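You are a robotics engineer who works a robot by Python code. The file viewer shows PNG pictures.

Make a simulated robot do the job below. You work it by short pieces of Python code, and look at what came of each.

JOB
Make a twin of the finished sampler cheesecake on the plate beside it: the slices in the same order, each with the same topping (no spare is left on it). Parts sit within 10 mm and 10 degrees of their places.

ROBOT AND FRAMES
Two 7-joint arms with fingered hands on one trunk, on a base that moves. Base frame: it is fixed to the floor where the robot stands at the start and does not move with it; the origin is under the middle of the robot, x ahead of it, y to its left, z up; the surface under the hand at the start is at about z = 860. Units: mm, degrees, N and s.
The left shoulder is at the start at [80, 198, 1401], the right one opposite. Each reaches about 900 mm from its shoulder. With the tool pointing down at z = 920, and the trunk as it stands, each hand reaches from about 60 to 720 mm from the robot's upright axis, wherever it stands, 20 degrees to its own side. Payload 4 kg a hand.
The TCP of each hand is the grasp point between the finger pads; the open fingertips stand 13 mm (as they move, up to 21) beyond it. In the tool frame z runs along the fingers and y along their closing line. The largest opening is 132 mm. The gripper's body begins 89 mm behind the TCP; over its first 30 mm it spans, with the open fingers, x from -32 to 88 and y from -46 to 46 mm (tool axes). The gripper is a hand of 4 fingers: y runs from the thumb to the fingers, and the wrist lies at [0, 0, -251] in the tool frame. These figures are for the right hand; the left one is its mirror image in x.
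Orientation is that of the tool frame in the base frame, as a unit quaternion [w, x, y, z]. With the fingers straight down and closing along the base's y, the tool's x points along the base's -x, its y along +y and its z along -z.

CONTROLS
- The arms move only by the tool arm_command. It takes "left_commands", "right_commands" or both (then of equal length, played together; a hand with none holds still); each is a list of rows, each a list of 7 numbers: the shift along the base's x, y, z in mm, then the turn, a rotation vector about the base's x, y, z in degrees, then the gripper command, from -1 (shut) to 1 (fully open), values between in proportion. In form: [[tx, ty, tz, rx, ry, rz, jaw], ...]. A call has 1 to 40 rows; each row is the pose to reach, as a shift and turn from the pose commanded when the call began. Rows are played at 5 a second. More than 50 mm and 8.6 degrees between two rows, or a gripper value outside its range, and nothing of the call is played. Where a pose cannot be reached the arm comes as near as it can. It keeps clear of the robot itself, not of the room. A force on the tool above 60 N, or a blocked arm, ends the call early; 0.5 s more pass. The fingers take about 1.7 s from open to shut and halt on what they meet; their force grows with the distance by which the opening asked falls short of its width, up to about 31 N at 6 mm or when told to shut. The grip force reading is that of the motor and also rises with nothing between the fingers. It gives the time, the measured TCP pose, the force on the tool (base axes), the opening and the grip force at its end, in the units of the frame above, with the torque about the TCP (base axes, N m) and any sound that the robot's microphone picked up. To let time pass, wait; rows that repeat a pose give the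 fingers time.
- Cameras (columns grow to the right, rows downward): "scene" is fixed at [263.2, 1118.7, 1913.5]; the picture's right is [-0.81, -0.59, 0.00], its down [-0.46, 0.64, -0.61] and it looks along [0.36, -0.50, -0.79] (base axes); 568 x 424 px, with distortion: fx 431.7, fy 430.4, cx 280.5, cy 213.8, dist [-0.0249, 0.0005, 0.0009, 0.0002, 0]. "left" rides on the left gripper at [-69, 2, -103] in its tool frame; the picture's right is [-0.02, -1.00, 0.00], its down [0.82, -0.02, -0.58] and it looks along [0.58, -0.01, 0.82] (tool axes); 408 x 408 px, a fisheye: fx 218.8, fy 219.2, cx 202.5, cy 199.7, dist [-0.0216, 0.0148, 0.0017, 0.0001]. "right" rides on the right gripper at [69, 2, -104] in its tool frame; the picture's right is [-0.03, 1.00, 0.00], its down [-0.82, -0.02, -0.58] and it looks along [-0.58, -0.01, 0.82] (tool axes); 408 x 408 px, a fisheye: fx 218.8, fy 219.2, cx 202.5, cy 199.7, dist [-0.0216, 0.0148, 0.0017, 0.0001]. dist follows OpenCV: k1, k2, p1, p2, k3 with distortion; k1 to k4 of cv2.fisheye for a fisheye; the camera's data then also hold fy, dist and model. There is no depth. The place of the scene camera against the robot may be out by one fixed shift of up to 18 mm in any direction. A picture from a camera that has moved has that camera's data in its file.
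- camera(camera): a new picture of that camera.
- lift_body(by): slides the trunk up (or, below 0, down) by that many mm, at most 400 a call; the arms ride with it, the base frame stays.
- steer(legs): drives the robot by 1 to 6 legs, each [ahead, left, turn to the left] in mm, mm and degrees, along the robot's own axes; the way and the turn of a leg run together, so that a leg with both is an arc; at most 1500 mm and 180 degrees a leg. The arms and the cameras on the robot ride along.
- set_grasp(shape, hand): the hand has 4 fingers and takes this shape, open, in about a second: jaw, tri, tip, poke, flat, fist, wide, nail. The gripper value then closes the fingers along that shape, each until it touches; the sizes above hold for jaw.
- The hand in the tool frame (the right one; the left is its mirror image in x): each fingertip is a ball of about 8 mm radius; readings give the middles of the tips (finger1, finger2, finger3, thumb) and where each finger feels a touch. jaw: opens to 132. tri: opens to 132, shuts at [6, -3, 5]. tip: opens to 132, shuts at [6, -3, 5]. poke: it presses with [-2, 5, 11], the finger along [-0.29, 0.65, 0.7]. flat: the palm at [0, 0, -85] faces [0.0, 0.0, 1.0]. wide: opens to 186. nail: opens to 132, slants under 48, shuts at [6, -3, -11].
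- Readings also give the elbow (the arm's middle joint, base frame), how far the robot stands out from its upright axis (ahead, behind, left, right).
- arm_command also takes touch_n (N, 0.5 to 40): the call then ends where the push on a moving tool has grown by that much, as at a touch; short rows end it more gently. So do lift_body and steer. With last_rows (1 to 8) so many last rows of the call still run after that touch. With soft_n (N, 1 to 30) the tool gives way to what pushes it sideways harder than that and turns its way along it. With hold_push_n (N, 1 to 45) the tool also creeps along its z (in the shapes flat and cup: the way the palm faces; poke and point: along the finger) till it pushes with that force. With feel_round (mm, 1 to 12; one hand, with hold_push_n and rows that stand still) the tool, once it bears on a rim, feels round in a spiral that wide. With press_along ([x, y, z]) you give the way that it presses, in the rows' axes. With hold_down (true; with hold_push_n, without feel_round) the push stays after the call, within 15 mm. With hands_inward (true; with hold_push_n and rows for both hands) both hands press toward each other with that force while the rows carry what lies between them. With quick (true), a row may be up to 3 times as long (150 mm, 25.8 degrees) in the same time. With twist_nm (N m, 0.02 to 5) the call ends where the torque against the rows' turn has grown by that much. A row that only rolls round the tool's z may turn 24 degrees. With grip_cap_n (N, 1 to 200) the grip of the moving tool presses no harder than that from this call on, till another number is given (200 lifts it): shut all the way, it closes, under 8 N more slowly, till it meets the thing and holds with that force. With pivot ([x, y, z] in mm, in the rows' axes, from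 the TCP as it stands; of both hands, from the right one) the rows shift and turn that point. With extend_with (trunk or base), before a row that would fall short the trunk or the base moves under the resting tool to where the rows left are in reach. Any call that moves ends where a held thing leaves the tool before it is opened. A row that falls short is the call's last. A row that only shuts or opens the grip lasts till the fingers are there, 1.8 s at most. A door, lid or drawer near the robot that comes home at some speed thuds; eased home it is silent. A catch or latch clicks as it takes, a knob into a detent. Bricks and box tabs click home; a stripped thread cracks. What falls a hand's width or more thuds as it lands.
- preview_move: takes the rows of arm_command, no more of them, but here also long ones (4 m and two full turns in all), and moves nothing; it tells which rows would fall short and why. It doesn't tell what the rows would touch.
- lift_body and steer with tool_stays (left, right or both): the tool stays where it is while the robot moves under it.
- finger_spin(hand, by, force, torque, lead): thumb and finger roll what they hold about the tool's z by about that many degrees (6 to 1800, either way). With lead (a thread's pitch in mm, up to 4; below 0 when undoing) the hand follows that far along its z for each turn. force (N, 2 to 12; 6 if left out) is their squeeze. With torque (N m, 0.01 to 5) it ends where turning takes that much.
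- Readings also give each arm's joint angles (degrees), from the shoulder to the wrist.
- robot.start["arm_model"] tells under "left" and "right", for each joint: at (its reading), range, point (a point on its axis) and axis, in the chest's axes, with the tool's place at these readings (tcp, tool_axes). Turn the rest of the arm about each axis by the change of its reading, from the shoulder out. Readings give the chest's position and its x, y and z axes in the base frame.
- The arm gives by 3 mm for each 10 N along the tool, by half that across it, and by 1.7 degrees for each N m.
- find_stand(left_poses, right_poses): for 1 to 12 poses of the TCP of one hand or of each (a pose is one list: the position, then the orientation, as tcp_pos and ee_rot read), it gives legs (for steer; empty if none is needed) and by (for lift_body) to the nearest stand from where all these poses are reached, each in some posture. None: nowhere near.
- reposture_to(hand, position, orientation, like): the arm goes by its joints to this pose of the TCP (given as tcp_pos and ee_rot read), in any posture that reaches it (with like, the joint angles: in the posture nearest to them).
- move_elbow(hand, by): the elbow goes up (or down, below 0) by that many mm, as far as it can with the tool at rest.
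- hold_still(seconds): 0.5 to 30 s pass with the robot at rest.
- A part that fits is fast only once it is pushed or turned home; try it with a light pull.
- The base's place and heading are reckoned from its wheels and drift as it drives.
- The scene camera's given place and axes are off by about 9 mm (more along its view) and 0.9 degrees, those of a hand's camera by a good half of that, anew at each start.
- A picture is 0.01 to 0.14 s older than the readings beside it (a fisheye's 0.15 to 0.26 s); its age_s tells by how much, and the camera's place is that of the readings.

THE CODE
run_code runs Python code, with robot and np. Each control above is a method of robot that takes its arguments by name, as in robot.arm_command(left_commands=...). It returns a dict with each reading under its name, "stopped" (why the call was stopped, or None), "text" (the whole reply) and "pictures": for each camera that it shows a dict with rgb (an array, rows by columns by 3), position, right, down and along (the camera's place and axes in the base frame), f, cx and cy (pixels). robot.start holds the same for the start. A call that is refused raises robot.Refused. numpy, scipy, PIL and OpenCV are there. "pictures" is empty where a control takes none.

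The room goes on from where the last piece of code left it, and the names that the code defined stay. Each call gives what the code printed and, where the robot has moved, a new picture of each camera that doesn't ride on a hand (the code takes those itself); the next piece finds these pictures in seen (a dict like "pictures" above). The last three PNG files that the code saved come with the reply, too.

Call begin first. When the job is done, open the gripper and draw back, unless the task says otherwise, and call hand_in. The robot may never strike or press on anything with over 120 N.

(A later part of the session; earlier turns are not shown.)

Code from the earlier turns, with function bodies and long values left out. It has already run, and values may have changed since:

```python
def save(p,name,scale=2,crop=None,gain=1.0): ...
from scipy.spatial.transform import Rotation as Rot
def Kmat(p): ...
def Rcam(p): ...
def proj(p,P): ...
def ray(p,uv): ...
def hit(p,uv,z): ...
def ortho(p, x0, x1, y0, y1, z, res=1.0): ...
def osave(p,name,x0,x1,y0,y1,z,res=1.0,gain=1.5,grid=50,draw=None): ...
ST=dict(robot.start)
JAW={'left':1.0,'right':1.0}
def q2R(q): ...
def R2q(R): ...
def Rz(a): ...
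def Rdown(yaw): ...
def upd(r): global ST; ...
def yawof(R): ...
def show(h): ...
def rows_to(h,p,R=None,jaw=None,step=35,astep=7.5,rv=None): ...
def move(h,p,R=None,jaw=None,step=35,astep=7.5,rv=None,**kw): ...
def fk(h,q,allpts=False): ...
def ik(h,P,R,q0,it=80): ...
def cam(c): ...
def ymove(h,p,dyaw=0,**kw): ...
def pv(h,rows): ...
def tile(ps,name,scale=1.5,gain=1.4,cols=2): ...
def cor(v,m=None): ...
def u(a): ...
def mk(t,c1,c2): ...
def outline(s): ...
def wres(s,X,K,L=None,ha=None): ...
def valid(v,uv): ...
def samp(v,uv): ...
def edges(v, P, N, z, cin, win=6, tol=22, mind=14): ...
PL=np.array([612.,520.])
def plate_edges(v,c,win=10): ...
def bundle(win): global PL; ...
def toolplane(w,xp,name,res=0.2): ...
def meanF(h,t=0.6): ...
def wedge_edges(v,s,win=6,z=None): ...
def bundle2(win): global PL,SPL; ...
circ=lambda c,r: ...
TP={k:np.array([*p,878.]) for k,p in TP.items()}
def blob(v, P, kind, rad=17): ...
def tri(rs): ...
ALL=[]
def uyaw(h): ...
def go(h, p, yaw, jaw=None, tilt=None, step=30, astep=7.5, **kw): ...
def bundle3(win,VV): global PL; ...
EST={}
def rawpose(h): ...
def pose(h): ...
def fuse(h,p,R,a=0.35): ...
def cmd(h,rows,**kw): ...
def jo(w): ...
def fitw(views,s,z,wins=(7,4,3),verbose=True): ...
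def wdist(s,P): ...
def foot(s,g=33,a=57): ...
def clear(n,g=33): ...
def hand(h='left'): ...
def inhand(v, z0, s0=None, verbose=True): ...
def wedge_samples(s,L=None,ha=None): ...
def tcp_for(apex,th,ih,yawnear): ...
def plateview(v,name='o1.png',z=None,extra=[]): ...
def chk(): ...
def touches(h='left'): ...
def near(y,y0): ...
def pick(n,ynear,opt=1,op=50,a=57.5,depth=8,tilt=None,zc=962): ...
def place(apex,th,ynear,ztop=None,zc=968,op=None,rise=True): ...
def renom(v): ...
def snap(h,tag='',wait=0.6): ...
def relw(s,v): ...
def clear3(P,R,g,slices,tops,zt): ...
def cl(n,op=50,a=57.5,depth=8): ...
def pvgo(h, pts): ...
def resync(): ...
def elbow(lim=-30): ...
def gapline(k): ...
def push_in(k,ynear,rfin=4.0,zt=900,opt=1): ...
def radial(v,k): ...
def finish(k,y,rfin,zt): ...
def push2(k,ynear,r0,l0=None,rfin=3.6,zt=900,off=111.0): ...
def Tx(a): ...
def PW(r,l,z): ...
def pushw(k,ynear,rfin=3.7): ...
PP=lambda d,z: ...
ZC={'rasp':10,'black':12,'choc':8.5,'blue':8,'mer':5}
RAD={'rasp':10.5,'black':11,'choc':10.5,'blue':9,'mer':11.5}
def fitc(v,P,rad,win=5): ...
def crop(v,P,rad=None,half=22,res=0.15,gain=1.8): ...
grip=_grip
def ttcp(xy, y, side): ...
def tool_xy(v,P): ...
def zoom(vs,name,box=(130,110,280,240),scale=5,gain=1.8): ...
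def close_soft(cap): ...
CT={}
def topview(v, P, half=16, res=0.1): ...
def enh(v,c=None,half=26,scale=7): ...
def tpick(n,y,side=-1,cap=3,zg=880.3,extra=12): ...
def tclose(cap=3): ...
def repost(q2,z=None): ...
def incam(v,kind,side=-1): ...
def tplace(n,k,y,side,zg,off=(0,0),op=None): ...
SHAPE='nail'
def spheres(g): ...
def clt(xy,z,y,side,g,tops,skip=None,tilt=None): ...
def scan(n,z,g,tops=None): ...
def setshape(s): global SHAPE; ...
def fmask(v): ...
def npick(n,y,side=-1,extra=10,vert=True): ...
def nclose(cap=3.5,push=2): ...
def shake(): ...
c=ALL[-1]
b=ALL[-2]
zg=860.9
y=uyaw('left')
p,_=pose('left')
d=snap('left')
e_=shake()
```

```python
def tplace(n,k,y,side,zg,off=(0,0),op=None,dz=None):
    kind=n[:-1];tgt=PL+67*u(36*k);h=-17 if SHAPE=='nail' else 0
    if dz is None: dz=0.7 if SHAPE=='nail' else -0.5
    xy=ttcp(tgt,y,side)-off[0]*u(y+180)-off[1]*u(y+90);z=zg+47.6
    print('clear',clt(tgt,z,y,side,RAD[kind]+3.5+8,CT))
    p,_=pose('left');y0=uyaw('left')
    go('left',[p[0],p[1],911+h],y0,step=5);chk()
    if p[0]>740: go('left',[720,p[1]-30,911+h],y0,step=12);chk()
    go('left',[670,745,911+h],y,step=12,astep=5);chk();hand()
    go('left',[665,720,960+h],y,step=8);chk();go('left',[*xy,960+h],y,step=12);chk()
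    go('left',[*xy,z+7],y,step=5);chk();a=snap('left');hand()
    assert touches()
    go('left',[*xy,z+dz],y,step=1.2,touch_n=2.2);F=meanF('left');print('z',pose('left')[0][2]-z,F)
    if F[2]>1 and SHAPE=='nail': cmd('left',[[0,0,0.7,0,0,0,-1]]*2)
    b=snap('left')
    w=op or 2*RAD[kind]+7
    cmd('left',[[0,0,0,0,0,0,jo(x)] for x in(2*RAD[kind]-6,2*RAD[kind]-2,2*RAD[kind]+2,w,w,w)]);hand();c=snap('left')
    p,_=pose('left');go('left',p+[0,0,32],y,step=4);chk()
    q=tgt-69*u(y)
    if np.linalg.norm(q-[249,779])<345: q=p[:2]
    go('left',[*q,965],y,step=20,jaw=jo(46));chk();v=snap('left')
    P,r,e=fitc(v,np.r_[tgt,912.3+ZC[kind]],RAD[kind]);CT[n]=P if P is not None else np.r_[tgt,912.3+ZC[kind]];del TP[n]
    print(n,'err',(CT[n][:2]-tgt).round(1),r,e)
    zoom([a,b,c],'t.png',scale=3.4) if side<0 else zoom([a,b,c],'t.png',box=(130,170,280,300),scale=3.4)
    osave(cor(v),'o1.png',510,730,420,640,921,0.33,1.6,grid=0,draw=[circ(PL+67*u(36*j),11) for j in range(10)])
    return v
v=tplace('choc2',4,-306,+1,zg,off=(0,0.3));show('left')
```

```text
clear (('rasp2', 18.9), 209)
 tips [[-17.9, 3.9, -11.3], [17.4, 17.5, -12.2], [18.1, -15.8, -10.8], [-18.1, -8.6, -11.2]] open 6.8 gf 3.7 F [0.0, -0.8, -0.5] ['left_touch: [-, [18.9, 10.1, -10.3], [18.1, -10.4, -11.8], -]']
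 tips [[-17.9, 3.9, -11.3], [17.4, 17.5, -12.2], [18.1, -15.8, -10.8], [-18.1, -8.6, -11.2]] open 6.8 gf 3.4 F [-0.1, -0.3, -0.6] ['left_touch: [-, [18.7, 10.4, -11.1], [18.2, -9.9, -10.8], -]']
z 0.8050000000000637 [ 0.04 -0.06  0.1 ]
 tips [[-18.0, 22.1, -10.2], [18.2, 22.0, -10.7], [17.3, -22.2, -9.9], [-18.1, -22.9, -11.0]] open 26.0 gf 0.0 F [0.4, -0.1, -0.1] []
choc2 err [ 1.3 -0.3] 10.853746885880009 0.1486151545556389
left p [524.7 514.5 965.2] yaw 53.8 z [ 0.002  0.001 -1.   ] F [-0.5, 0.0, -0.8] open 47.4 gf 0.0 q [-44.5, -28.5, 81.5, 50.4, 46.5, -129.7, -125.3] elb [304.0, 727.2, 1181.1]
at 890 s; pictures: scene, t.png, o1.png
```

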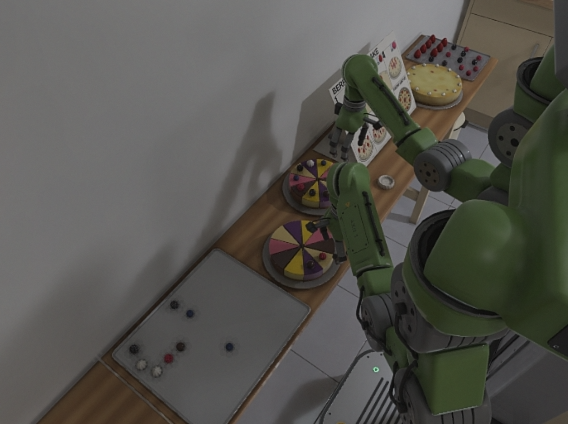

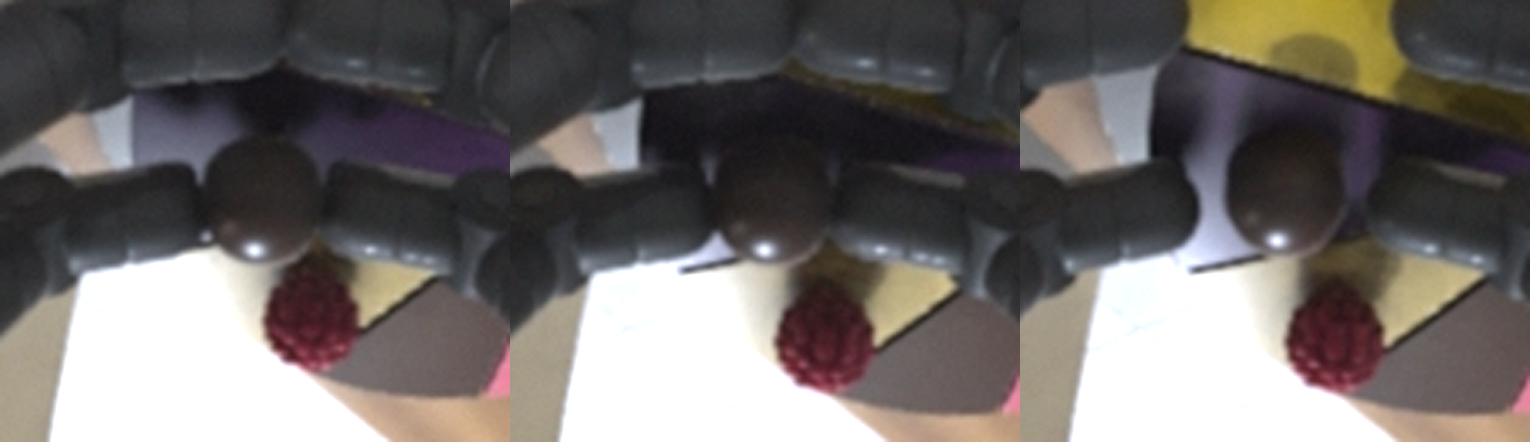

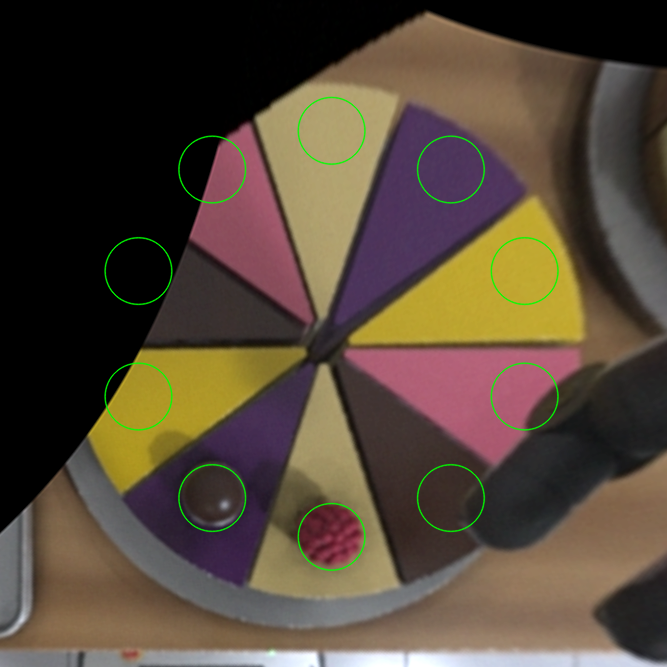

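```python
setshape('jaw');grip('left',jo(32),4)
def Ty(a): return Rot.from_euler('y',a,degrees=True).as_matrix()
def tcpC(C,y,al): return np.array(C,float)-Rdown(y)@Ty(al)@np.array([-18,0,5])
def clC(C,y,al,g,tops,skip=None):
    R=Rdown(y)@Ty(al);P=tcpC(C,y,al);T={k:v for k,v in tops.items() if k!=skip}
    o=min([clear3(P,R,gg,{},T,900)[0] for gg in(g,(g+8)/2,8)],key=lambda x:x[1]);return o
def pvposes(lst):
    p0,Rc=pose('left');rows=[];y0=uyaw('left');pp,yy,aa=p0,y0,0
    for p,y,al in lst:
        n=int(max(1,np.ceil(abs(y-yy)/60),np.ceil(np.linalg.norm(p-pp)/150)))
        for i in range(1,n+1):
            t=i/n;R=Rdown(yy+(y-yy)*t)@Ty(aa+(al-aa)*t);rows.append([*map(float,pp+(p-pp)*t-p0),*map(float,Rot.from_matrix(R@Rc.T).as_rotvec(degrees=True)),0.])
        pp,yy,aa=p,y,al
    print(robot.preview_move(left_commands=rows)['text'].split('\nleft fingertips')[0])
def ikc(p,y,al):
    Ca=np.array(ST['chest axes']);q0=[10,-10,70,40,45,-125,float(np.clip(y+130,-160,160))]
    q,e=ik('left',Ca@(p-ST['chest position']),Ca@Rdown(y)@Ty(al),q0);return q.round().astype(int).tolist(),round(e)
for k in TP: TP[k][2]=864.7+ZC[k[:-1]]
for al in(20,25,30):
    C=np.r_[TP['black1'][:2],877.2];C2=np.r_[PL+67*u(108),925]
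    print(al,clC(C,-180,al,24,TP,'black1'),ikc(tcpC(C,-180,al),-180,al),clC(C2,-162,al,22.5,CT),ikc(tcpC(C2,-162,al),-162,al),ikc(tcpC(C2+[0,0,40],-162,al),-162,al))
for al in(25,30,35,40):
  for y in(-90,-270,-120,-240):
    C=np.r_[TP['rasp1'][:2],875.5];print('rasp1',al,y,clC(C,y,al,23,TP,'rasp1'),ikc(tcpC(C,y,al),y,al))
  C2=np.r_[PL+67*u(72),923];print('  place',ikc(tcpC(C2,-198,al),-198,al),ikc(tcpC(C2+[0,0,40],-198,al),-198,al))
```

```text
20 ('wall', 10.2) ([24, 23, 31, 33, 32, -82, -93], 0) ('choc2', 18.8) ([-36, -33, 73, 60, 18, -107, -3], 0) ([-36, -35, 79, 60, 21, -113, -1], 0)
25 ('wall', 11.4) ([25, 17, 33, 38, 34, -78, -96], 0) ('choc2', 18.0) ([-39, -35, 72, 63, 12, -103, -2], 0) ([-39, -37, 78, 64, 15, -110, 0], 0)
30 ('wall', 12.9) ([26, 12, 35, 42, 35, -74, -100], 0) ('choc2', 17.1) ([-42, -37, 70, 66, 5, -100, 0], 0) ([-42, -39, 76, 67, 8, -107, 1], 0)
rasp1 25 -90 ('mer2', 2.7) ([11, 6, 44, 40, 7, -103, 22], 0)
rasp1 25 -270 ('choc1', 2.1) ([31, 32, 19, 34, 63, -121, -169], 0)
rasp1 25 -120 ('mer2', 1.1) ([14, -5, 47, 51, 9, -91, -15], 0)
rasp1 25 -240 ('choc1', 0.4) ([32, 12, 43, 31, 59, -106, -150], 0)
  place ([-27, -33, 68, 65, 23, -90, -54], 0) ([-27, -34, 74, 66, 26, -97, -52], 0)
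rasp1 30 -90 ('mer2', 5.7) ([9, 6, 43, 40, 2, -102, 25], 0)
rasp1 30 -270 ('choc1', 5.1) ([32, 42, 2, 39, 68, -124, -169], 0)
rasp1 30 -120 ('mer2', 4.0) ([12, -8, 47, 54, 3, -87, -14], 0)
rasp1 30 -240 ('choc1', 3.2) ([34, 13, 42, 29, 64, -106, -153], 0)
  place ([-28, -36, 66, 70, 19, -83, -56], 0) ([-28, -38, 72, 72, 22, -90, -54], 0)
rasp1 35 -90 ('mer2', 8.7) ([6, 6, 42, 39, -4, -101, 28], 0)
rasp1 35 -270 ('choc1', 8.0) ([34, 46, -5, 40, 73, -125, -169], 7)
rasp1 35 -120 ('mer2', 6.9) ([10, -10, 46, 56, -4, -83, -12], 0)
rasp1 35 -240 ('choc1', 6.0) ([37, 15, 40, 27, 69, -106, -156], 0)
  place ([-28, -39, 64, 74, 15, -76, -57], 0) ([-28, -41, 69, 77, 18, -83, -56], 0)
rasp1 40 -90 ('mer2', 11.6) ([4, 6, 41, 38, -9, -101, 31], 0)
rasp1 40 -270 ('choc1', 10.9) ([35, 49, -8, 39, 77, -127, -169], 16)
rasp1 40 -120 ('choc1', 9.2) ([8, -12, 45, 57, -11, -80, -9], 0)
rasp1 40 -240 ('mer2', 8.3) ([39, 17, 37, 25, 73, -107, -160], 0)
  place ([-29, -42, 61, 78, 11, -68, -59], 0) ([-29, -44, 66, 81, 13, -75, -57], 0)
at 894 s; pictures: scene
```

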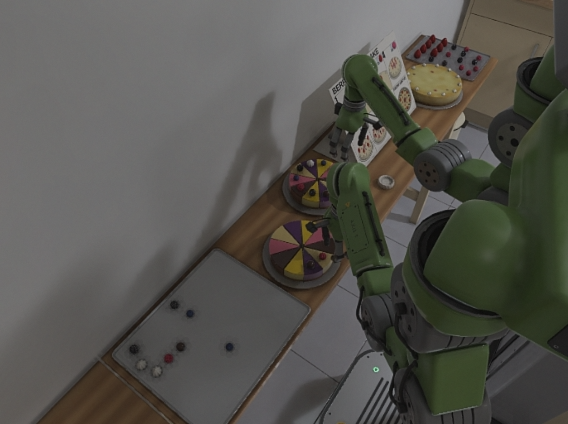

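```python
def goC(C,y,al,**kw): return go('left',tcpC(C,y,al),y,tilt=Ty(al),**kw)
def curC():
    p,R=pose('left');return p+R@np.array([-18,0,5])
def lpick(n,y,al,hc,extra=10):
    kind=n[:-1];op=2*RAD[kind]+extra;TP[n][2]=864.7+ZC[kind]
    print('clear',clC(np.r_[TP[n][:2],864.7+hc],y,al,op/2+8,TP,n))
    p,_=pose('left');y0=uyaw('left')
    if p[1]<700:
        if p[2]<965: go('left',[p[0],p[1],968],y0);chk()
        go('left',[670,730,968],(y0+y)/2,jaw=jo(op));chk()
    q=TP[n][:2]-np.array([60,0]) if TP[n][0]>760 else TP[n][:2]
    goC([*q,925],y,al,jaw=jo(op));chk();goC([*TP[n][:2],908],y,al,step=10);chk()
    a=snap('left');P,r,e=fitc(a,TP[n],RAD[kind],4);print('hover',P,TP[n],r,e)
    goC([*TP[n][:2],864.7+hc+5],y,al,step=4,touch_n=2.5);chk();goC([*TP[n][:2],864.7+hc],y,al,step=1.5,touch_n=2.5)
    b=snap('left');P,r,e=fitc(b,TP[n],RAD[kind],3);print('down',P is not None and (P-curC()).round(1),r,e,touches());show('left')
    return a,b
a,b=lpick('black1',-180,20,12);zoom([a,b],'t.png')
```

```text
clear ('wall', 10.2)
hover [796.92358806 996.96626834 876.7       ] [796.63008225 995.82072011 876.7       ] 10.961194480547354 0.371351708392865
down [-0.1  0.5 -0.3] 10.975778376816553 0.4096554725974251 None
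left p [811.  995.9 887.9] yaw 179.9 z [ 0.343  0.002 -0.94 ] F [-0.2, 0.1, 0.6] open 32.0 gf 0.1 q [24.1, 18.8, 41.5, 24.4, 30.9, -78.4, -94.4] elb [448.6, 869.7, 1190.3]
at 906 s; pictures: scene, t.png
```

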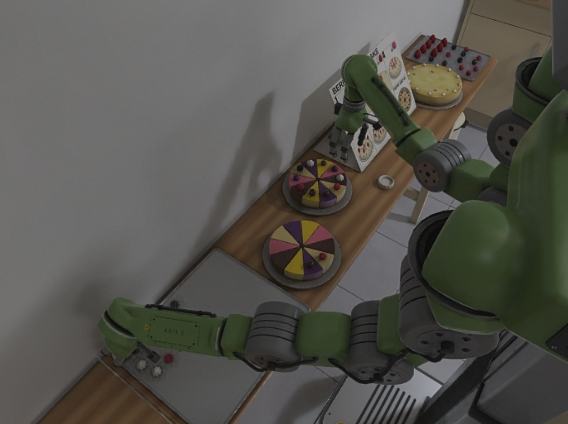

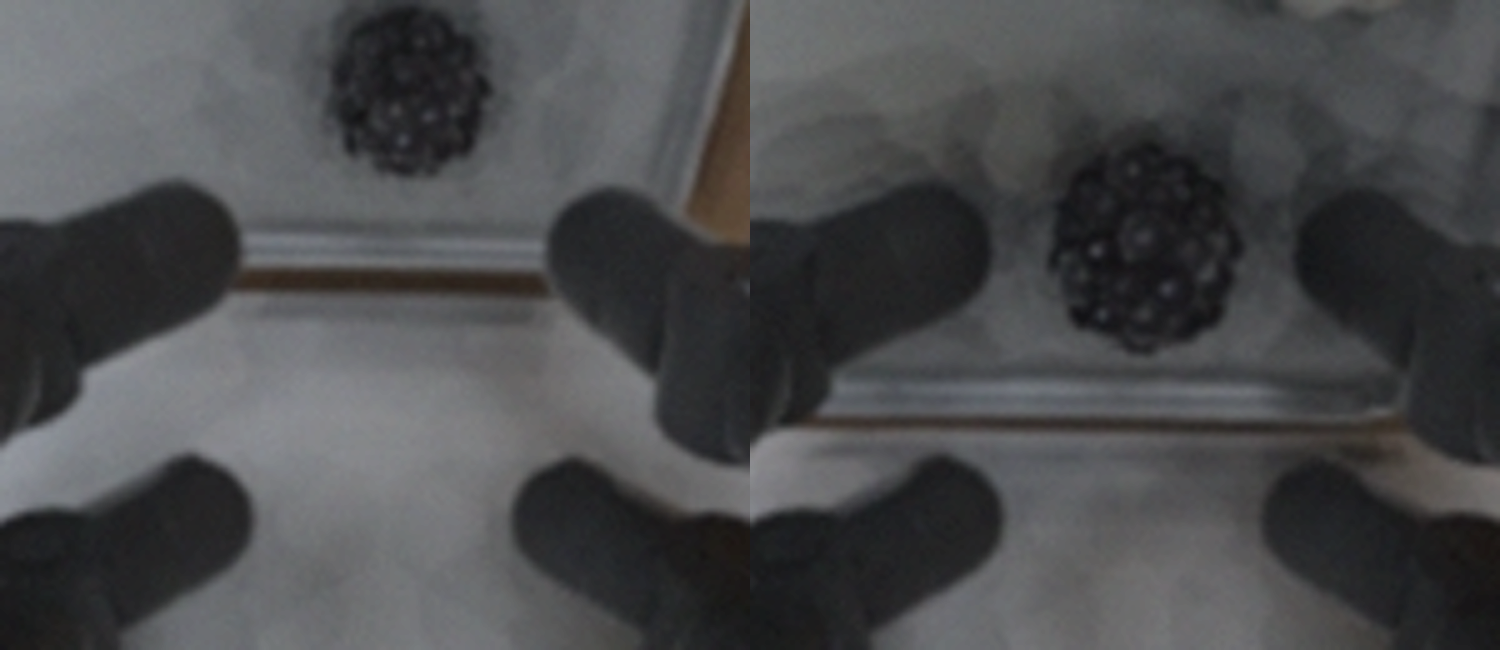

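```python
def lclose(al,cap=3.5):
    y=uyaw('left');close_soft(cap);c=snap('left');C=curC()
    goC(C+[0,0,7],y,al,step=2.5);hand()
    j=JAW['left'];cmd('left',[[x,y_,0,0,0,a,j] for x,y_,a in[(-2,-2,2),(-4,-4,4),(-2,-2,2),(0,0,0),(0,0,0)]]);d=snap('left');hand()
    return c,d,C[2]
cmd('left',[[0,0,-0.8,0,0,0,JAW['left']]]*2)
c,d,zc_=lclose(20);print(zc_);zoom([c,d],'t.png')
```

```text
tips [[-18.3, 17.7, 5.4], [17.8, 6.0, 5.3], [17.7, -5.2, 5.0], [-17.7, -16.1, 5.4]] open 11.9 gf 3.0 F [-0.5, 0.4, -0.3] ['left_touch: [[-17.8, 11.6, 5.0], -, -, [-19.6, -9.7, 4.9]]']
 tips [[-18.3, 17.7, 5.4], [17.8, 6.0, 5.3], [17.7, -5.2, 5.0], [-17.7, -16.1, 5.4]] open 11.9 gf 3.6 F [0.3, 0.6, -0.4] ['left_touch: [[-18.3, 12.0, 6.0], -, -, [-18.9, -9.8, 5.0]]']
 tips [[-18.3, 17.7, 5.4], [17.8, 6.0, 5.3], [17.7, -5.2, 5.0], [-17.7, -16.1, 5.4]] open 11.9 gf 3.2 F [-0.1, 0.2, 0.3] ['left_touch: [[-18.2, 11.8, 4.7], -, -, [-18.8, -9.8, 4.7]]']
877.1309378974985
at 913 s; pictures: scene, t.png
```

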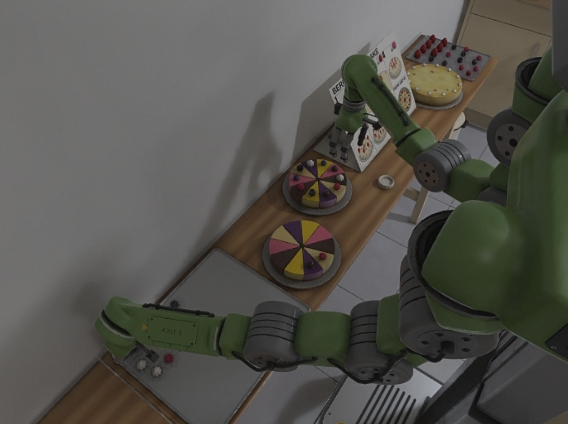

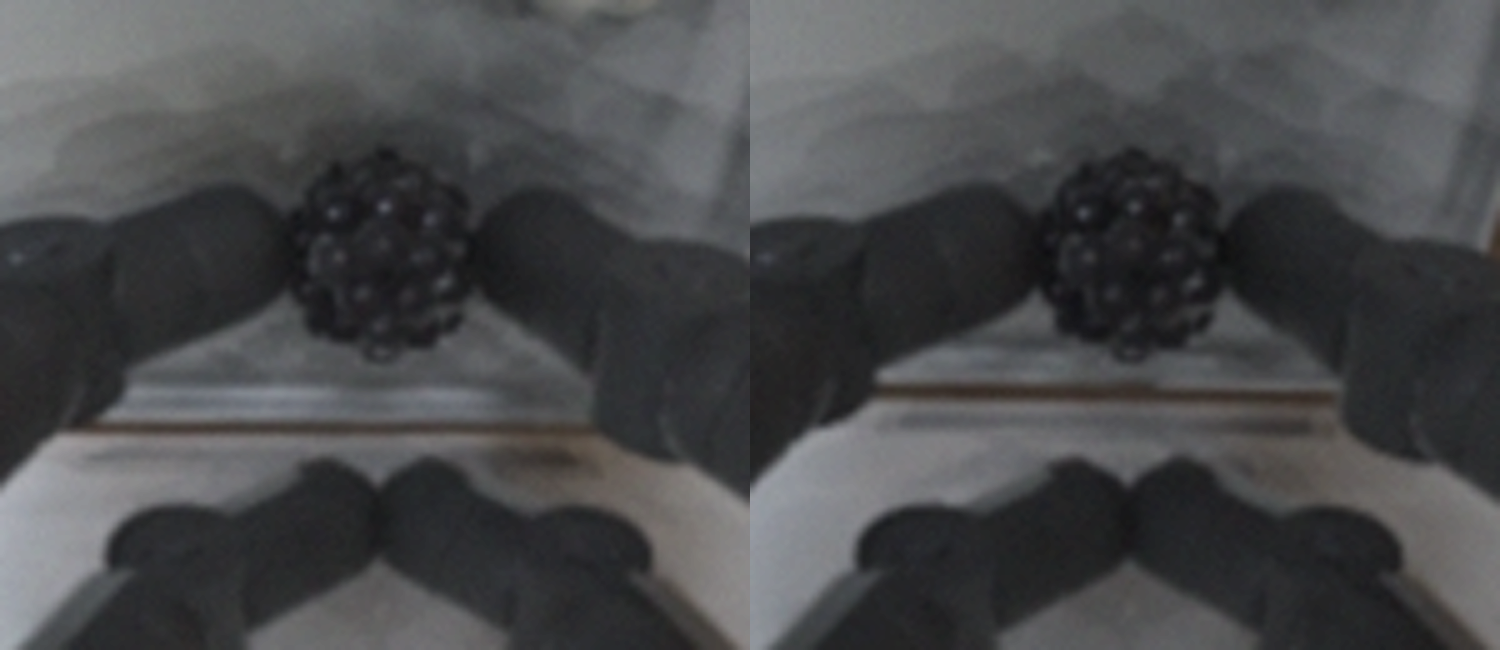

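```python
def lplace(n,k,y,al,zc,off=0,dz=-1.0):
    kind=n[:-1];tgt=PL+67*u(36*k);xy=tgt-off*u(y+90);z=zc+47.6
    print('clear',clC(np.r_[xy,z],y,al,RAD[kind]+3.5+8,CT))
    C=curC();y0=uyaw('left')
    goC([C[0],C[1],908],y0,al,step=5);chk()
    if C[0]>740: goC([740,C[1]-40,908],y0,al,step=12);chk()
    goC([690,745,908],y,al,step=12,astep=5);chk();hand()
    goC([680,730,956],y,al,step=8);chk();goC([*xy,956],y,al,step=12);chk()
    goC([*xy,z+6],y,al,step=5);chk();a=snap('left');hand();show('left')
    assert touches()
    goC([*xy,z+dz],y,al,step=1,touch_n=2.0);F=meanF('left');print('z',curC()[2]-z,F)
    b=snap('left');w=2*RAD[kind]+7
    cmd('left',[[0,0,0,0,0,0,jo(x)] for x in(2*RAD[kind]-6,2*RAD[kind]-2,2*RAD[kind]+2,w,w,w)]);hand();c=snap('left')
    C=curC();goC(C+[0,0,32],y,al,step=4);chk()
    q=tgt-69*u(y)
    go('left',[*q,975],y,step=20,jaw=jo(70));chk();v=snap('left')
    P,r,e=fitc(v,np.r_[tgt,912.3+ZC[kind]],RAD[kind]);CT[n]=P if P is not None else np.r_[tgt,912.3+ZC[kind]];del TP[n]
    print(n,'err',(CT[n][:2]-tgt).round(1),r,e)
    zoom([a,b,c],'t.png',scale=3.4)
    osave(cor(v),'o1.png',510,730,420,640,921,0.33,1.6,grid=0,draw=[circ(PL+67*u(36*j),11) for j in range(10)])
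    return v
v=lplace('black1',3,-155,20,876.5,off=0.8);show('left')
```

```text
clear ('choc2', 20.1)
 tips [[-18.3, 17.7, 5.4], [17.8, 6.0, 5.3], [17.7, -5.2, 5.0], [-17.7, -16.1, 5.4]] open 11.9 gf 3.5 F [0.5, 0.3, -0.9] ['left_touch: [[-18.0, 12.1, 5.2], -, -, [-19.2, -9.2, 5.9]]']
 tips [[-18.3, 17.7, 5.4], [17.8, 6.0, 5.3], [17.7, -5.2, 5.0], [-17.7, -16.1, 5.4]] open 11.9 gf 4.3 F [0.1, 1.3, -0.1] ['left_touch: [[-18.3, 11.6, 4.9], -, -, [-18.7, -10.3, 5.1]]']
left p [613.1 601.4 940.6] yaw -155.1 z [ 0.308  0.145 -0.94 ] F [0.1, 1.3, -0.1] open 11.9 gf 4.3 q [-37.2, -36.4, 85.0, 47.3, 15.3, -104.5, 4.4] elb [288.9, 749.4, 1180.6]
z -0.7239368900694672 [-0.03  0.13 -0.46]
 tips [[-17.8, 21.8, 5.4], [18.6, 22.2, 4.8], [18.5, -23.2, 4.8], [-17.9, -22.4, 5.9]] open 29.2 gf 0.1 F [0.6, -0.1, 0.7] []
black1 err [0.6 1.4] 10.819888147518474 0.18842438242982418
left p [662.  623.9 975.1] yaw -154.9 z [ 0.001  0.002 -1.   ] F [-1.1, -0.1, 0.0] open 68.9 gf 0.1 q [-21.1, -13.3, 85.1, 26.5, 41.4, -121.3, -2.2] elb [370.6, 735.0, 1218.0]
at 938 s; pictures: scene, t.png, o1.png
```

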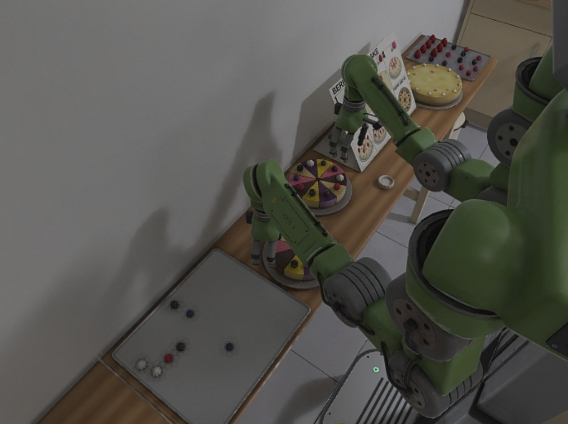

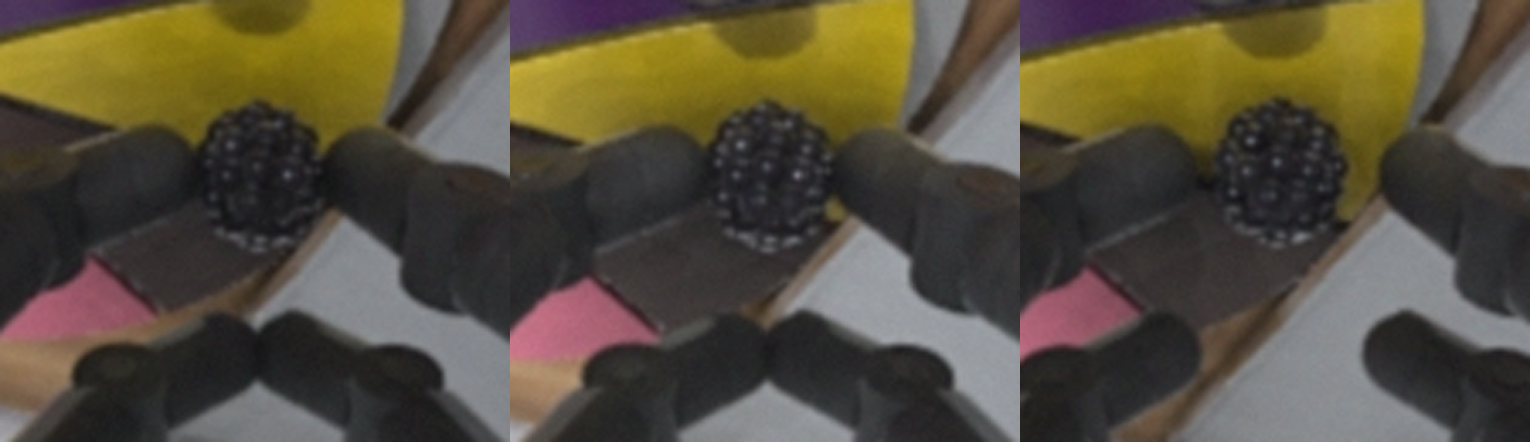

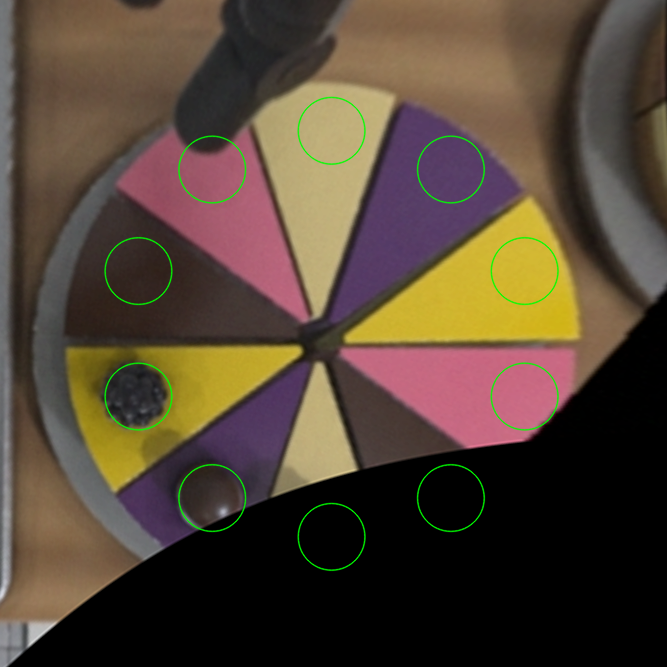

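```python
for y in(-180,-198,-215): print(y,clC(np.r_[PL+67*u(72),923],y,35,22,CT))
a,b=lpick('rasp1',-90,35,11.5);zoom([a,b],'t.png',box=(120,70,290,270),scale=4)
```

```text
-180 ('black1', 17.5)
-198 ('black1', 12.5)
-215 ('black1', 6.0)
clear ('mer2', 9.3)
hover [712.55495967 961.7838899  874.7       ] [712.78526951 963.65154195 874.7       ] 10.46323184032141 0.1797606456222951
down [-0.3  0.2 -1.4] 10.448155505714862 0.23982945878191053 None
left p [712.8 975.  890.5] yaw -90.0 z [-0.001  0.573 -0.82 ] F [-0.8, 0.1, 0.1] open 32.0 gf 0.0 q [6.1, 1.7, 58.2, 21.3, -6.8, -94.7, 28.5] elb [415.5, 800.8, 1182.2]
at 948 s; pictures: scene, t.png
```

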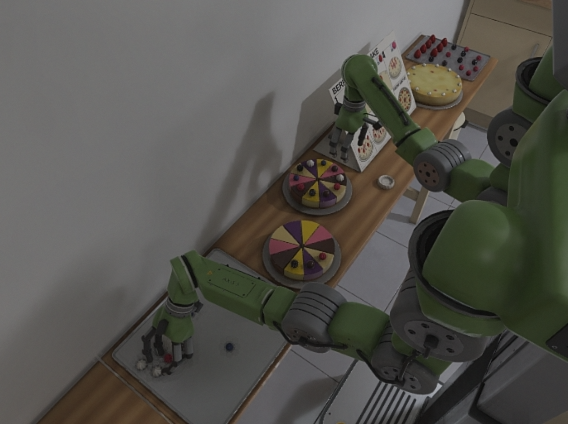

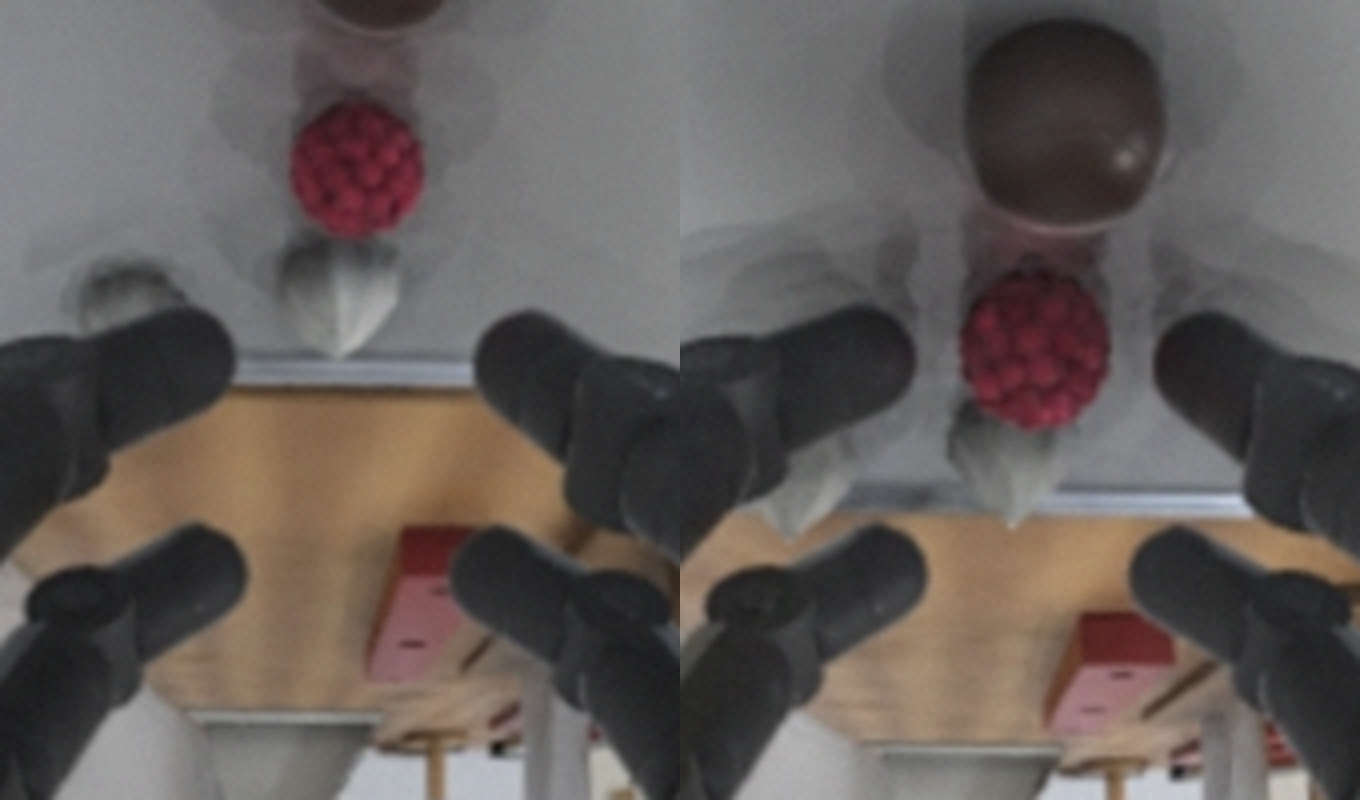

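```python
cmd('left',[[0,0,-0.6,0,0,0,JAW['left']],[0,0,-1.2,0,0,0,JAW['left']]],touch_n=2.2)
c,d,zc_=lclose(35);print(zc_);zoom([c,d],'t.png',box=(120,70,290,270),scale=4)
```

```text
tips [[-18.0, 15.2, 5.7], [18.2, 6.3, 5.0], [18.7, -6.3, 4.9], [-18.2, -17.9, 5.8]] open 12.0 gf 3.7 F [0.5, -0.8, -0.3] ['left_touch: [[-19.1, 7.7, 5.0], -, -, [-17.7, -12.5, 4.9]]']
 tips [[-18.0, 15.2, 5.7], [18.2, 6.3, 5.0], [18.7, -6.3, 4.9], [-18.2, -17.9, 5.8]] open 12.0 gf 3.5 F [0.1, -0.8, 0.7] ['left_touch: [[-18.8, 9.6, 4.8], -, -, [-18.3, -11.3, 4.7]]']
 tips [[-17.6, 15.8, 5.3], [18.2, 6.3, 5.0], [18.7, -6.3, 4.9], [-18.2, -17.0, 5.2]] open 11.8 gf 3.7 F [-0.5, -0.3, 0.2] ['left_touch: [[-19.1, 9.9, 5.0], -, -, [-18.4, -10.5, 4.8]]']
875.4399399552261
at 955 s; pictures: scene, t.png
```

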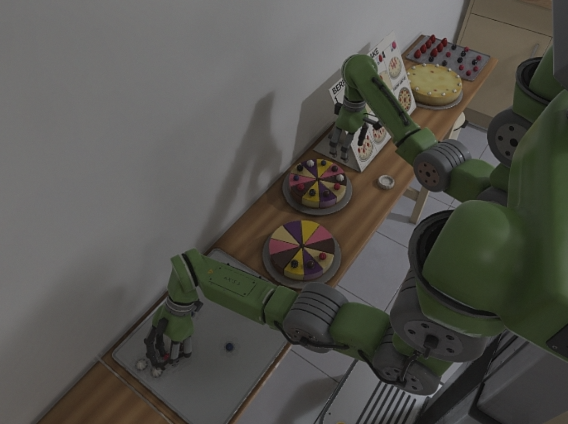

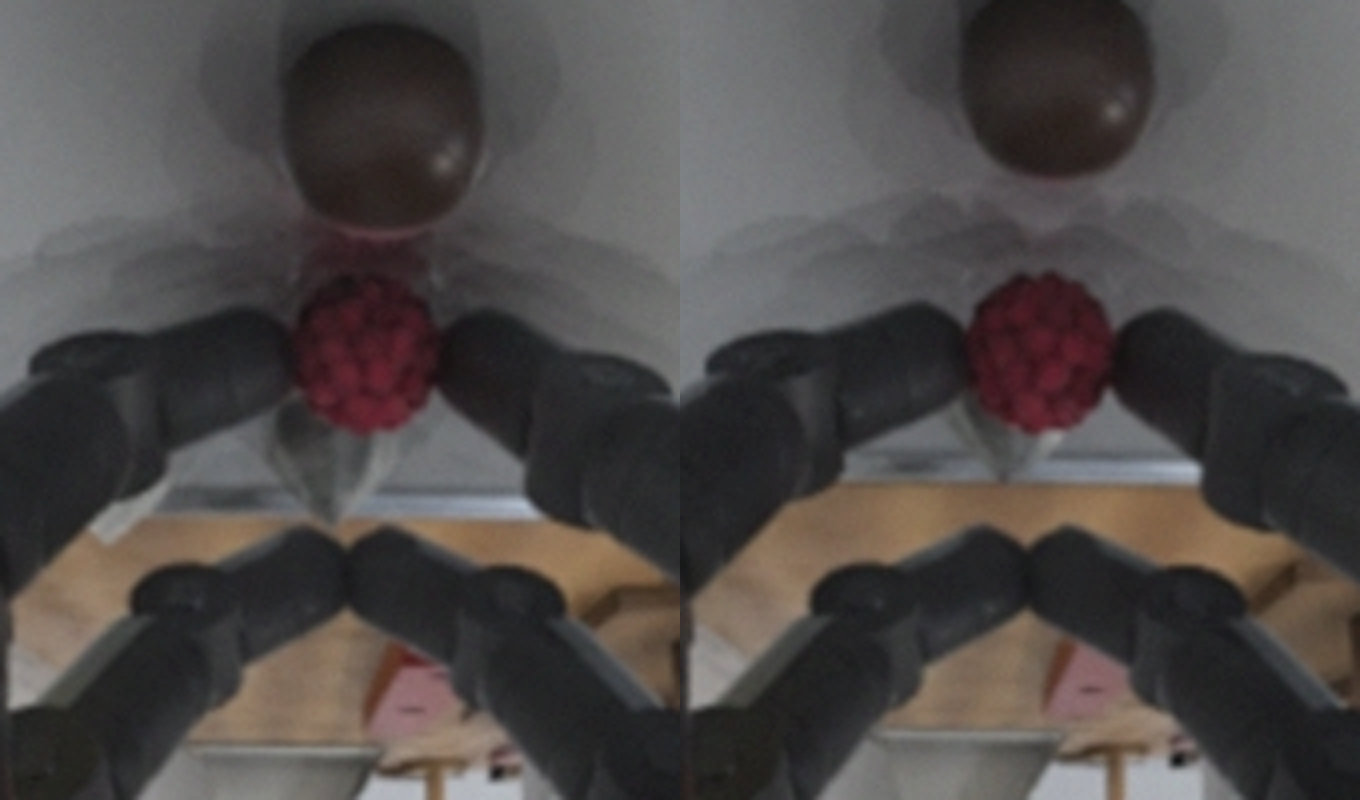

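```python
for y in(-130,-140,-150,-160,-170): print(y,clC(np.r_[PL+67*u(72),923],y,35,22,CT),ikc(tcpC(np.r_[PL+67*u(72),923],y,35),y,35))
def lplace(n,k,y,al,zc,off=0,dz=-1.0,ymid=None):
    kind=n[:-1];tgt=PL+67*u(36*k);xy=tgt-off*u(y+90);z=zc+47.6
    print('clear',clC(np.r_[xy,z],y,al,RAD[kind]+3.5+8,CT))
    C=curC();y0=uyaw('left');ymid=y if ymid is None else ymid
    goC([C[0],C[1],908],y0,al,step=5);chk()
    if C[0]>740: goC([740,C[1]-30,908],y0,al,step=12);chk()
    goC([720,800,908],ymid,al,step=12,astep=5);chk();hand()
    goC([715,750,956],ymid,al,step=8);chk();goC([*xy,956],y,al,step=12,astep=5);chk()
    goC([*xy,z+6],y,al,step=5);chk();a=snap('left');hand();show('left')
    assert touches()
    goC([*xy,z+dz],y,al,step=1,touch_n=2.0);F=meanF('left');print('z',curC()[2]-z,F)
    b=snap('left');w=2*RAD[kind]+7
    cmd('left',[[0,0,0,0,0,0,jo(x)] for x in(2*RAD[kind]-6,2*RAD[kind]-2,2*RAD[kind]+2,w,w,w)]);hand();c=snap('left')
    C=curC();goC(C+[0,0,34],y,al,step=4);chk()
    q=tgt-69*u(y)
    go('left',[*q,978],y,step=20,jaw=jo(70));chk();v=snap('left')
    P,r,e=fitc(v,np.r_[tgt,912.3+ZC[kind]],RAD[kind]);CT[n]=P if P is not None else np.r_[tgt,912.3+ZC[kind]];del TP[n]
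    print(n,'err',(CT[n][:2]-tgt).round(1),r,e)
    zoom([a,b,c],'t.png',scale=3.4)
    osave(cor(v),'o1.png',510,730,420,640,921,0.33,1.6,grid=0,draw=[circ(PL+67*u(36*j),11) for j in range(10)])
    return v
assert clC(np.r_[PL+67*u(72),923],-165,35,22,CT)[1]>7
v=lplace('rasp1',2,-165,35,875.3,off=-0.6,dz=-0.6,ymid=-115);show('left')
```

```text
-130 ('black1', -1.5) ([-43, -14, 65, 43, 4, -116, 39], 0)
-140 ('black1', 2.7) ([-43, -19, 65, 50, 1, -110, 27], 0)
-150 ('black1', 6.3) ([-42, -24, 65, 56, -1, -103, 14], 0)
-160 ('black1', 10.1) ([-41, -29, 65, 62, -1, -96, 0], 0)
-170 ('black1', 13.9) ([-39, -33, 64, 67, 0, -89, -14], 0)
clear ('black1', 11.8)
 tips [[-17.3, 15.0, 5.1], [18.2, 6.3, 5.0], [18.7, -6.3, 4.9], [-17.4, -17.7, 5.2]] open 11.8 gf 3.0 F [-0.1, -1.0, -0.1] ['left_touch: [[-19.1, 9.0, 4.8], -, -, [-18.2, -11.7, 4.5]]']
 tips [[-18.6, 14.6, 4.9], [18.2, 6.3, 5.0], [18.7, -6.3, 4.9], [-17.4, -17.7, 5.2]] open 12.3 gf 3.5 F [0.3, 0.2, 0.1] ['left_touch: [[-19.3, 8.8, 5.5], -, -, [-17.6, -12.8, 4.5]]']
left p [652.7 596.7 943. ] yaw -164.9 z [ 0.555  0.148 -0.819] F [0.3, 0.2, 0.1] open 12.3 gf 3.5 q [-40.2, -38.3, 81.4, 49.6, -4.2, -86.6, -5.8] elb [276.7, 754.2, 1172.0]
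z -0.35367951302691836 [-0.33  0.09 -0.3 ]
 tips [[-17.7, 22.3, 5.1], [17.8, 22.3, 4.7], [17.9, -21.9, 4.9], [-18.4, -22.1, 4.9]] open 27.7 gf 0.1 F [0.5, -0.2, 0.0] []
rasp1 err [0.2 1.4] 10.342111634875362 0.1551468831953553
left p [706.7 612.  978.9] yaw -165.2 z [ 0.002  0.002 -1.   ] F [-0.5, -0.2, 0.5] open 69.6 gf 0.1 q [-20.7, 1.8, 77.9, 15.8, 39.1, -117.2, -15.5] elb [413.6, 719.7, 1238.3]
at 977 s; pictures: scene, t.png, o1.png
```

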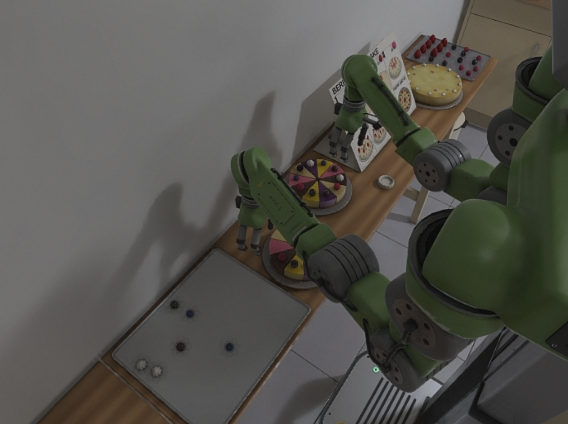

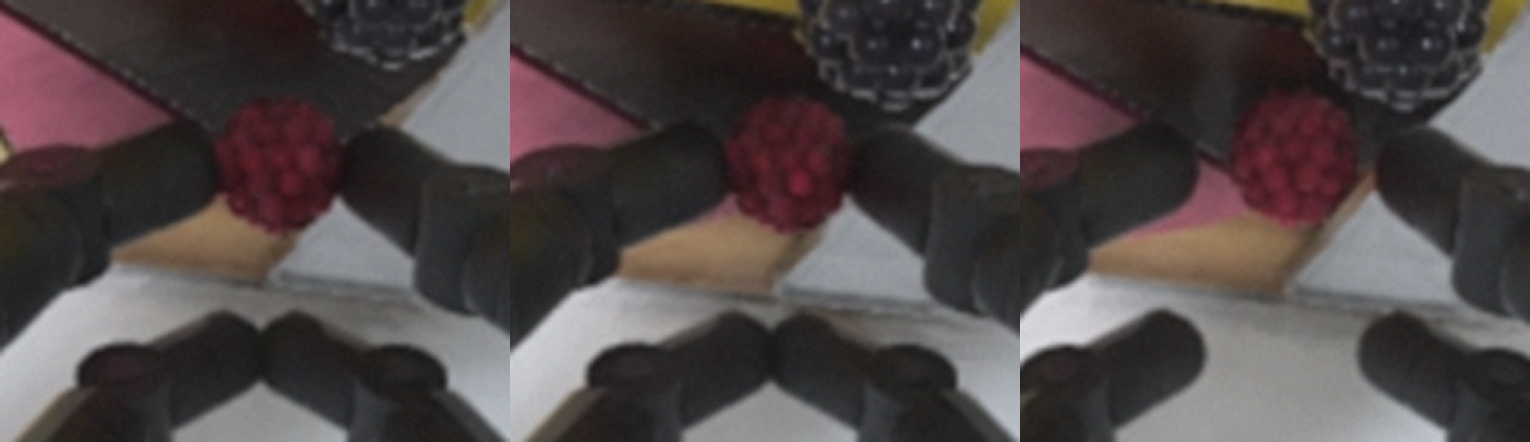

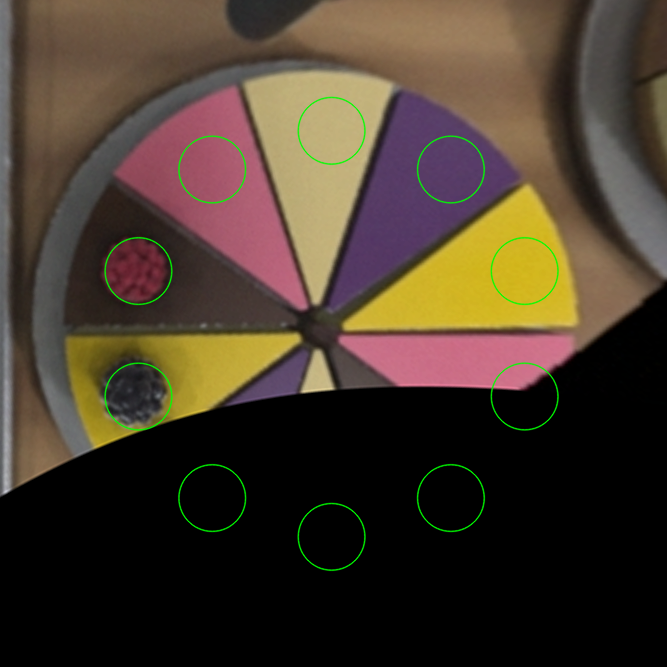

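```python
go('left',[700,740,975],-180);setshape('nail');grip('left',jo(28),4)
print(clt(PL+67*u(36),908.6,-54,+1,20.5,CT))
a,b=npick('blue1',-180,+1);zoom([a,b],'t.png',box=(130,170,280,300))
```

```text
(('rasp1', 21.0), 100)
clear (('choc1', 17.2), 65)
vert [751.2 847.2 872.7] [752.  847.7 872.7] 9.1 0.1
down [20.   1.6 -7.9] 9.16028323428016 0.14085719992203138 None
left p [733.2 848.  864.8] yaw -179.8 z [ 0.003  0.001 -1.   ] F [0.1, 0.4, 0.3] open 27.8 gf 0.1 q [7.8, 7.3, 52.0, 25.6, 31.6, -102.0, -65.9] elb [432.5, 809.2, 1179.6]
at 990 s; pictures: scene, t.png
```

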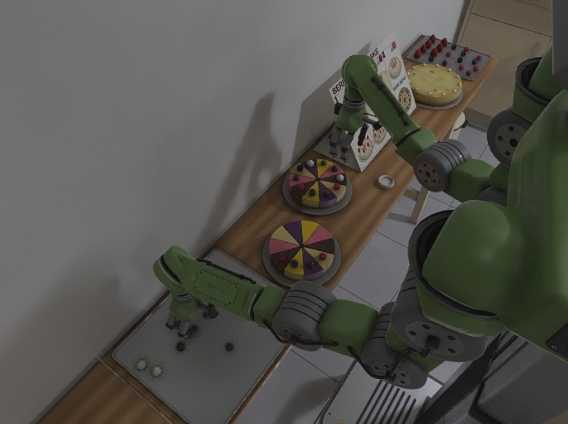

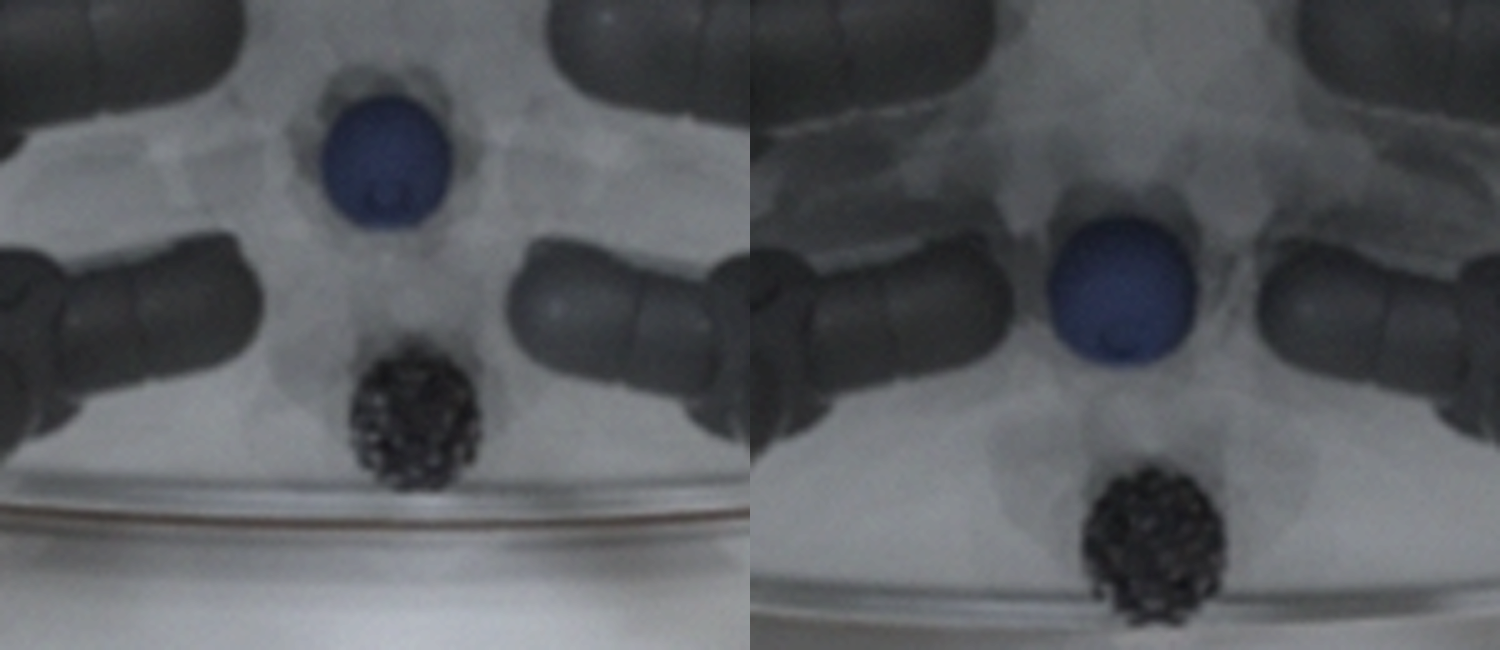

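```python
def nudge(dx,dy):
    y=uyaw('left');d=-dx*u(y)+dy*u(y+90);cmd('left',[[*map(float,d),0,0,0,0,JAW['left']]]*2)
def nclose(cap=3.5,push=1.5):
    y=uyaw('left');p,_=pose('left')
    go('left',[p[0],p[1],858.5],y,step=1.2,touch_n=2.2);zt=pose('left')[0][2];print('touch z',zt);b=snap('left')
    cmd('left',[[0,0,0,0,0,0,-1]]*4,grip_cap_n=cap,hold_push_n=push);EST['left']=rawpose('left');hand()
    for i in range(6):
        if ST['left_finger_force']>0.75*cap:break
        cmd('left',[[0,0,0,0,0,0,-1]]*4,hold_push_n=push);EST['left']=rawpose('left');hand()
    grip('left',-1,4);c=snap('left');p,_=pose('left');print('zg',p[2],ST['left_mean force'])
    go('left',p+[0,0,7],y,step=2.5)
    if ST['stopped'] and touches(): go('left',p+[0,0,7],y,step=2.5)
    d=snap('left');hand()
    return b,c,d
nudge(1.0,1.2)
b,c,d=nclose();e_=shake();zoom([b,c,d,e_],'t.png',box=(150,190,260,280),scale=3.4)
```

```text
STOPPED: stopped in row 5 (left hand): the force on the tool changed by as much as was asked; the commanded pose now lies on the row's line, as far along as the tool got
touch z 860.6
 tips [[-18.7, 5.4, -10.8], [17.9, 17.3, -10.4], [17.5, -16.0, -10.6], [-18.4, -8.5, -10.9]] open 5.1 gf 3.2 F [-0.7, 0.4, 1.5] []
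STOPPED: stopped in row 3 (left hand): the held thing left the tool; the commanded pose is now the measured one
zg 860.8707563810981 [0.23, 0.14, 0.08]
 tips [[-18.1, 4.4, -10.7], [18.2, 16.3, -10.5], [17.6, -15.1, -11.4], [-17.8, -8.3, -10.8]] open 5.6 gf 3.7 F [0.4, -0.4, 0.5] ['left_touch: [-, [18.9, 9.6, -11.6], [17.6, -8.1, -10.6], -]']
 tips [[-18.1, 4.4, -10.7], [18.2, 16.3, -10.5], [17.6, -15.1, -11.4], [-17.8, -8.3, -10.8]] open 5.6 gf 3.9 F [0.0, 0.1, -0.6] ['left_touch: [-, [19.2, 8.8, -11.6], [17.8, -8.0, -11.4], -]']
at 999 s; pictures: scene, t.png
```

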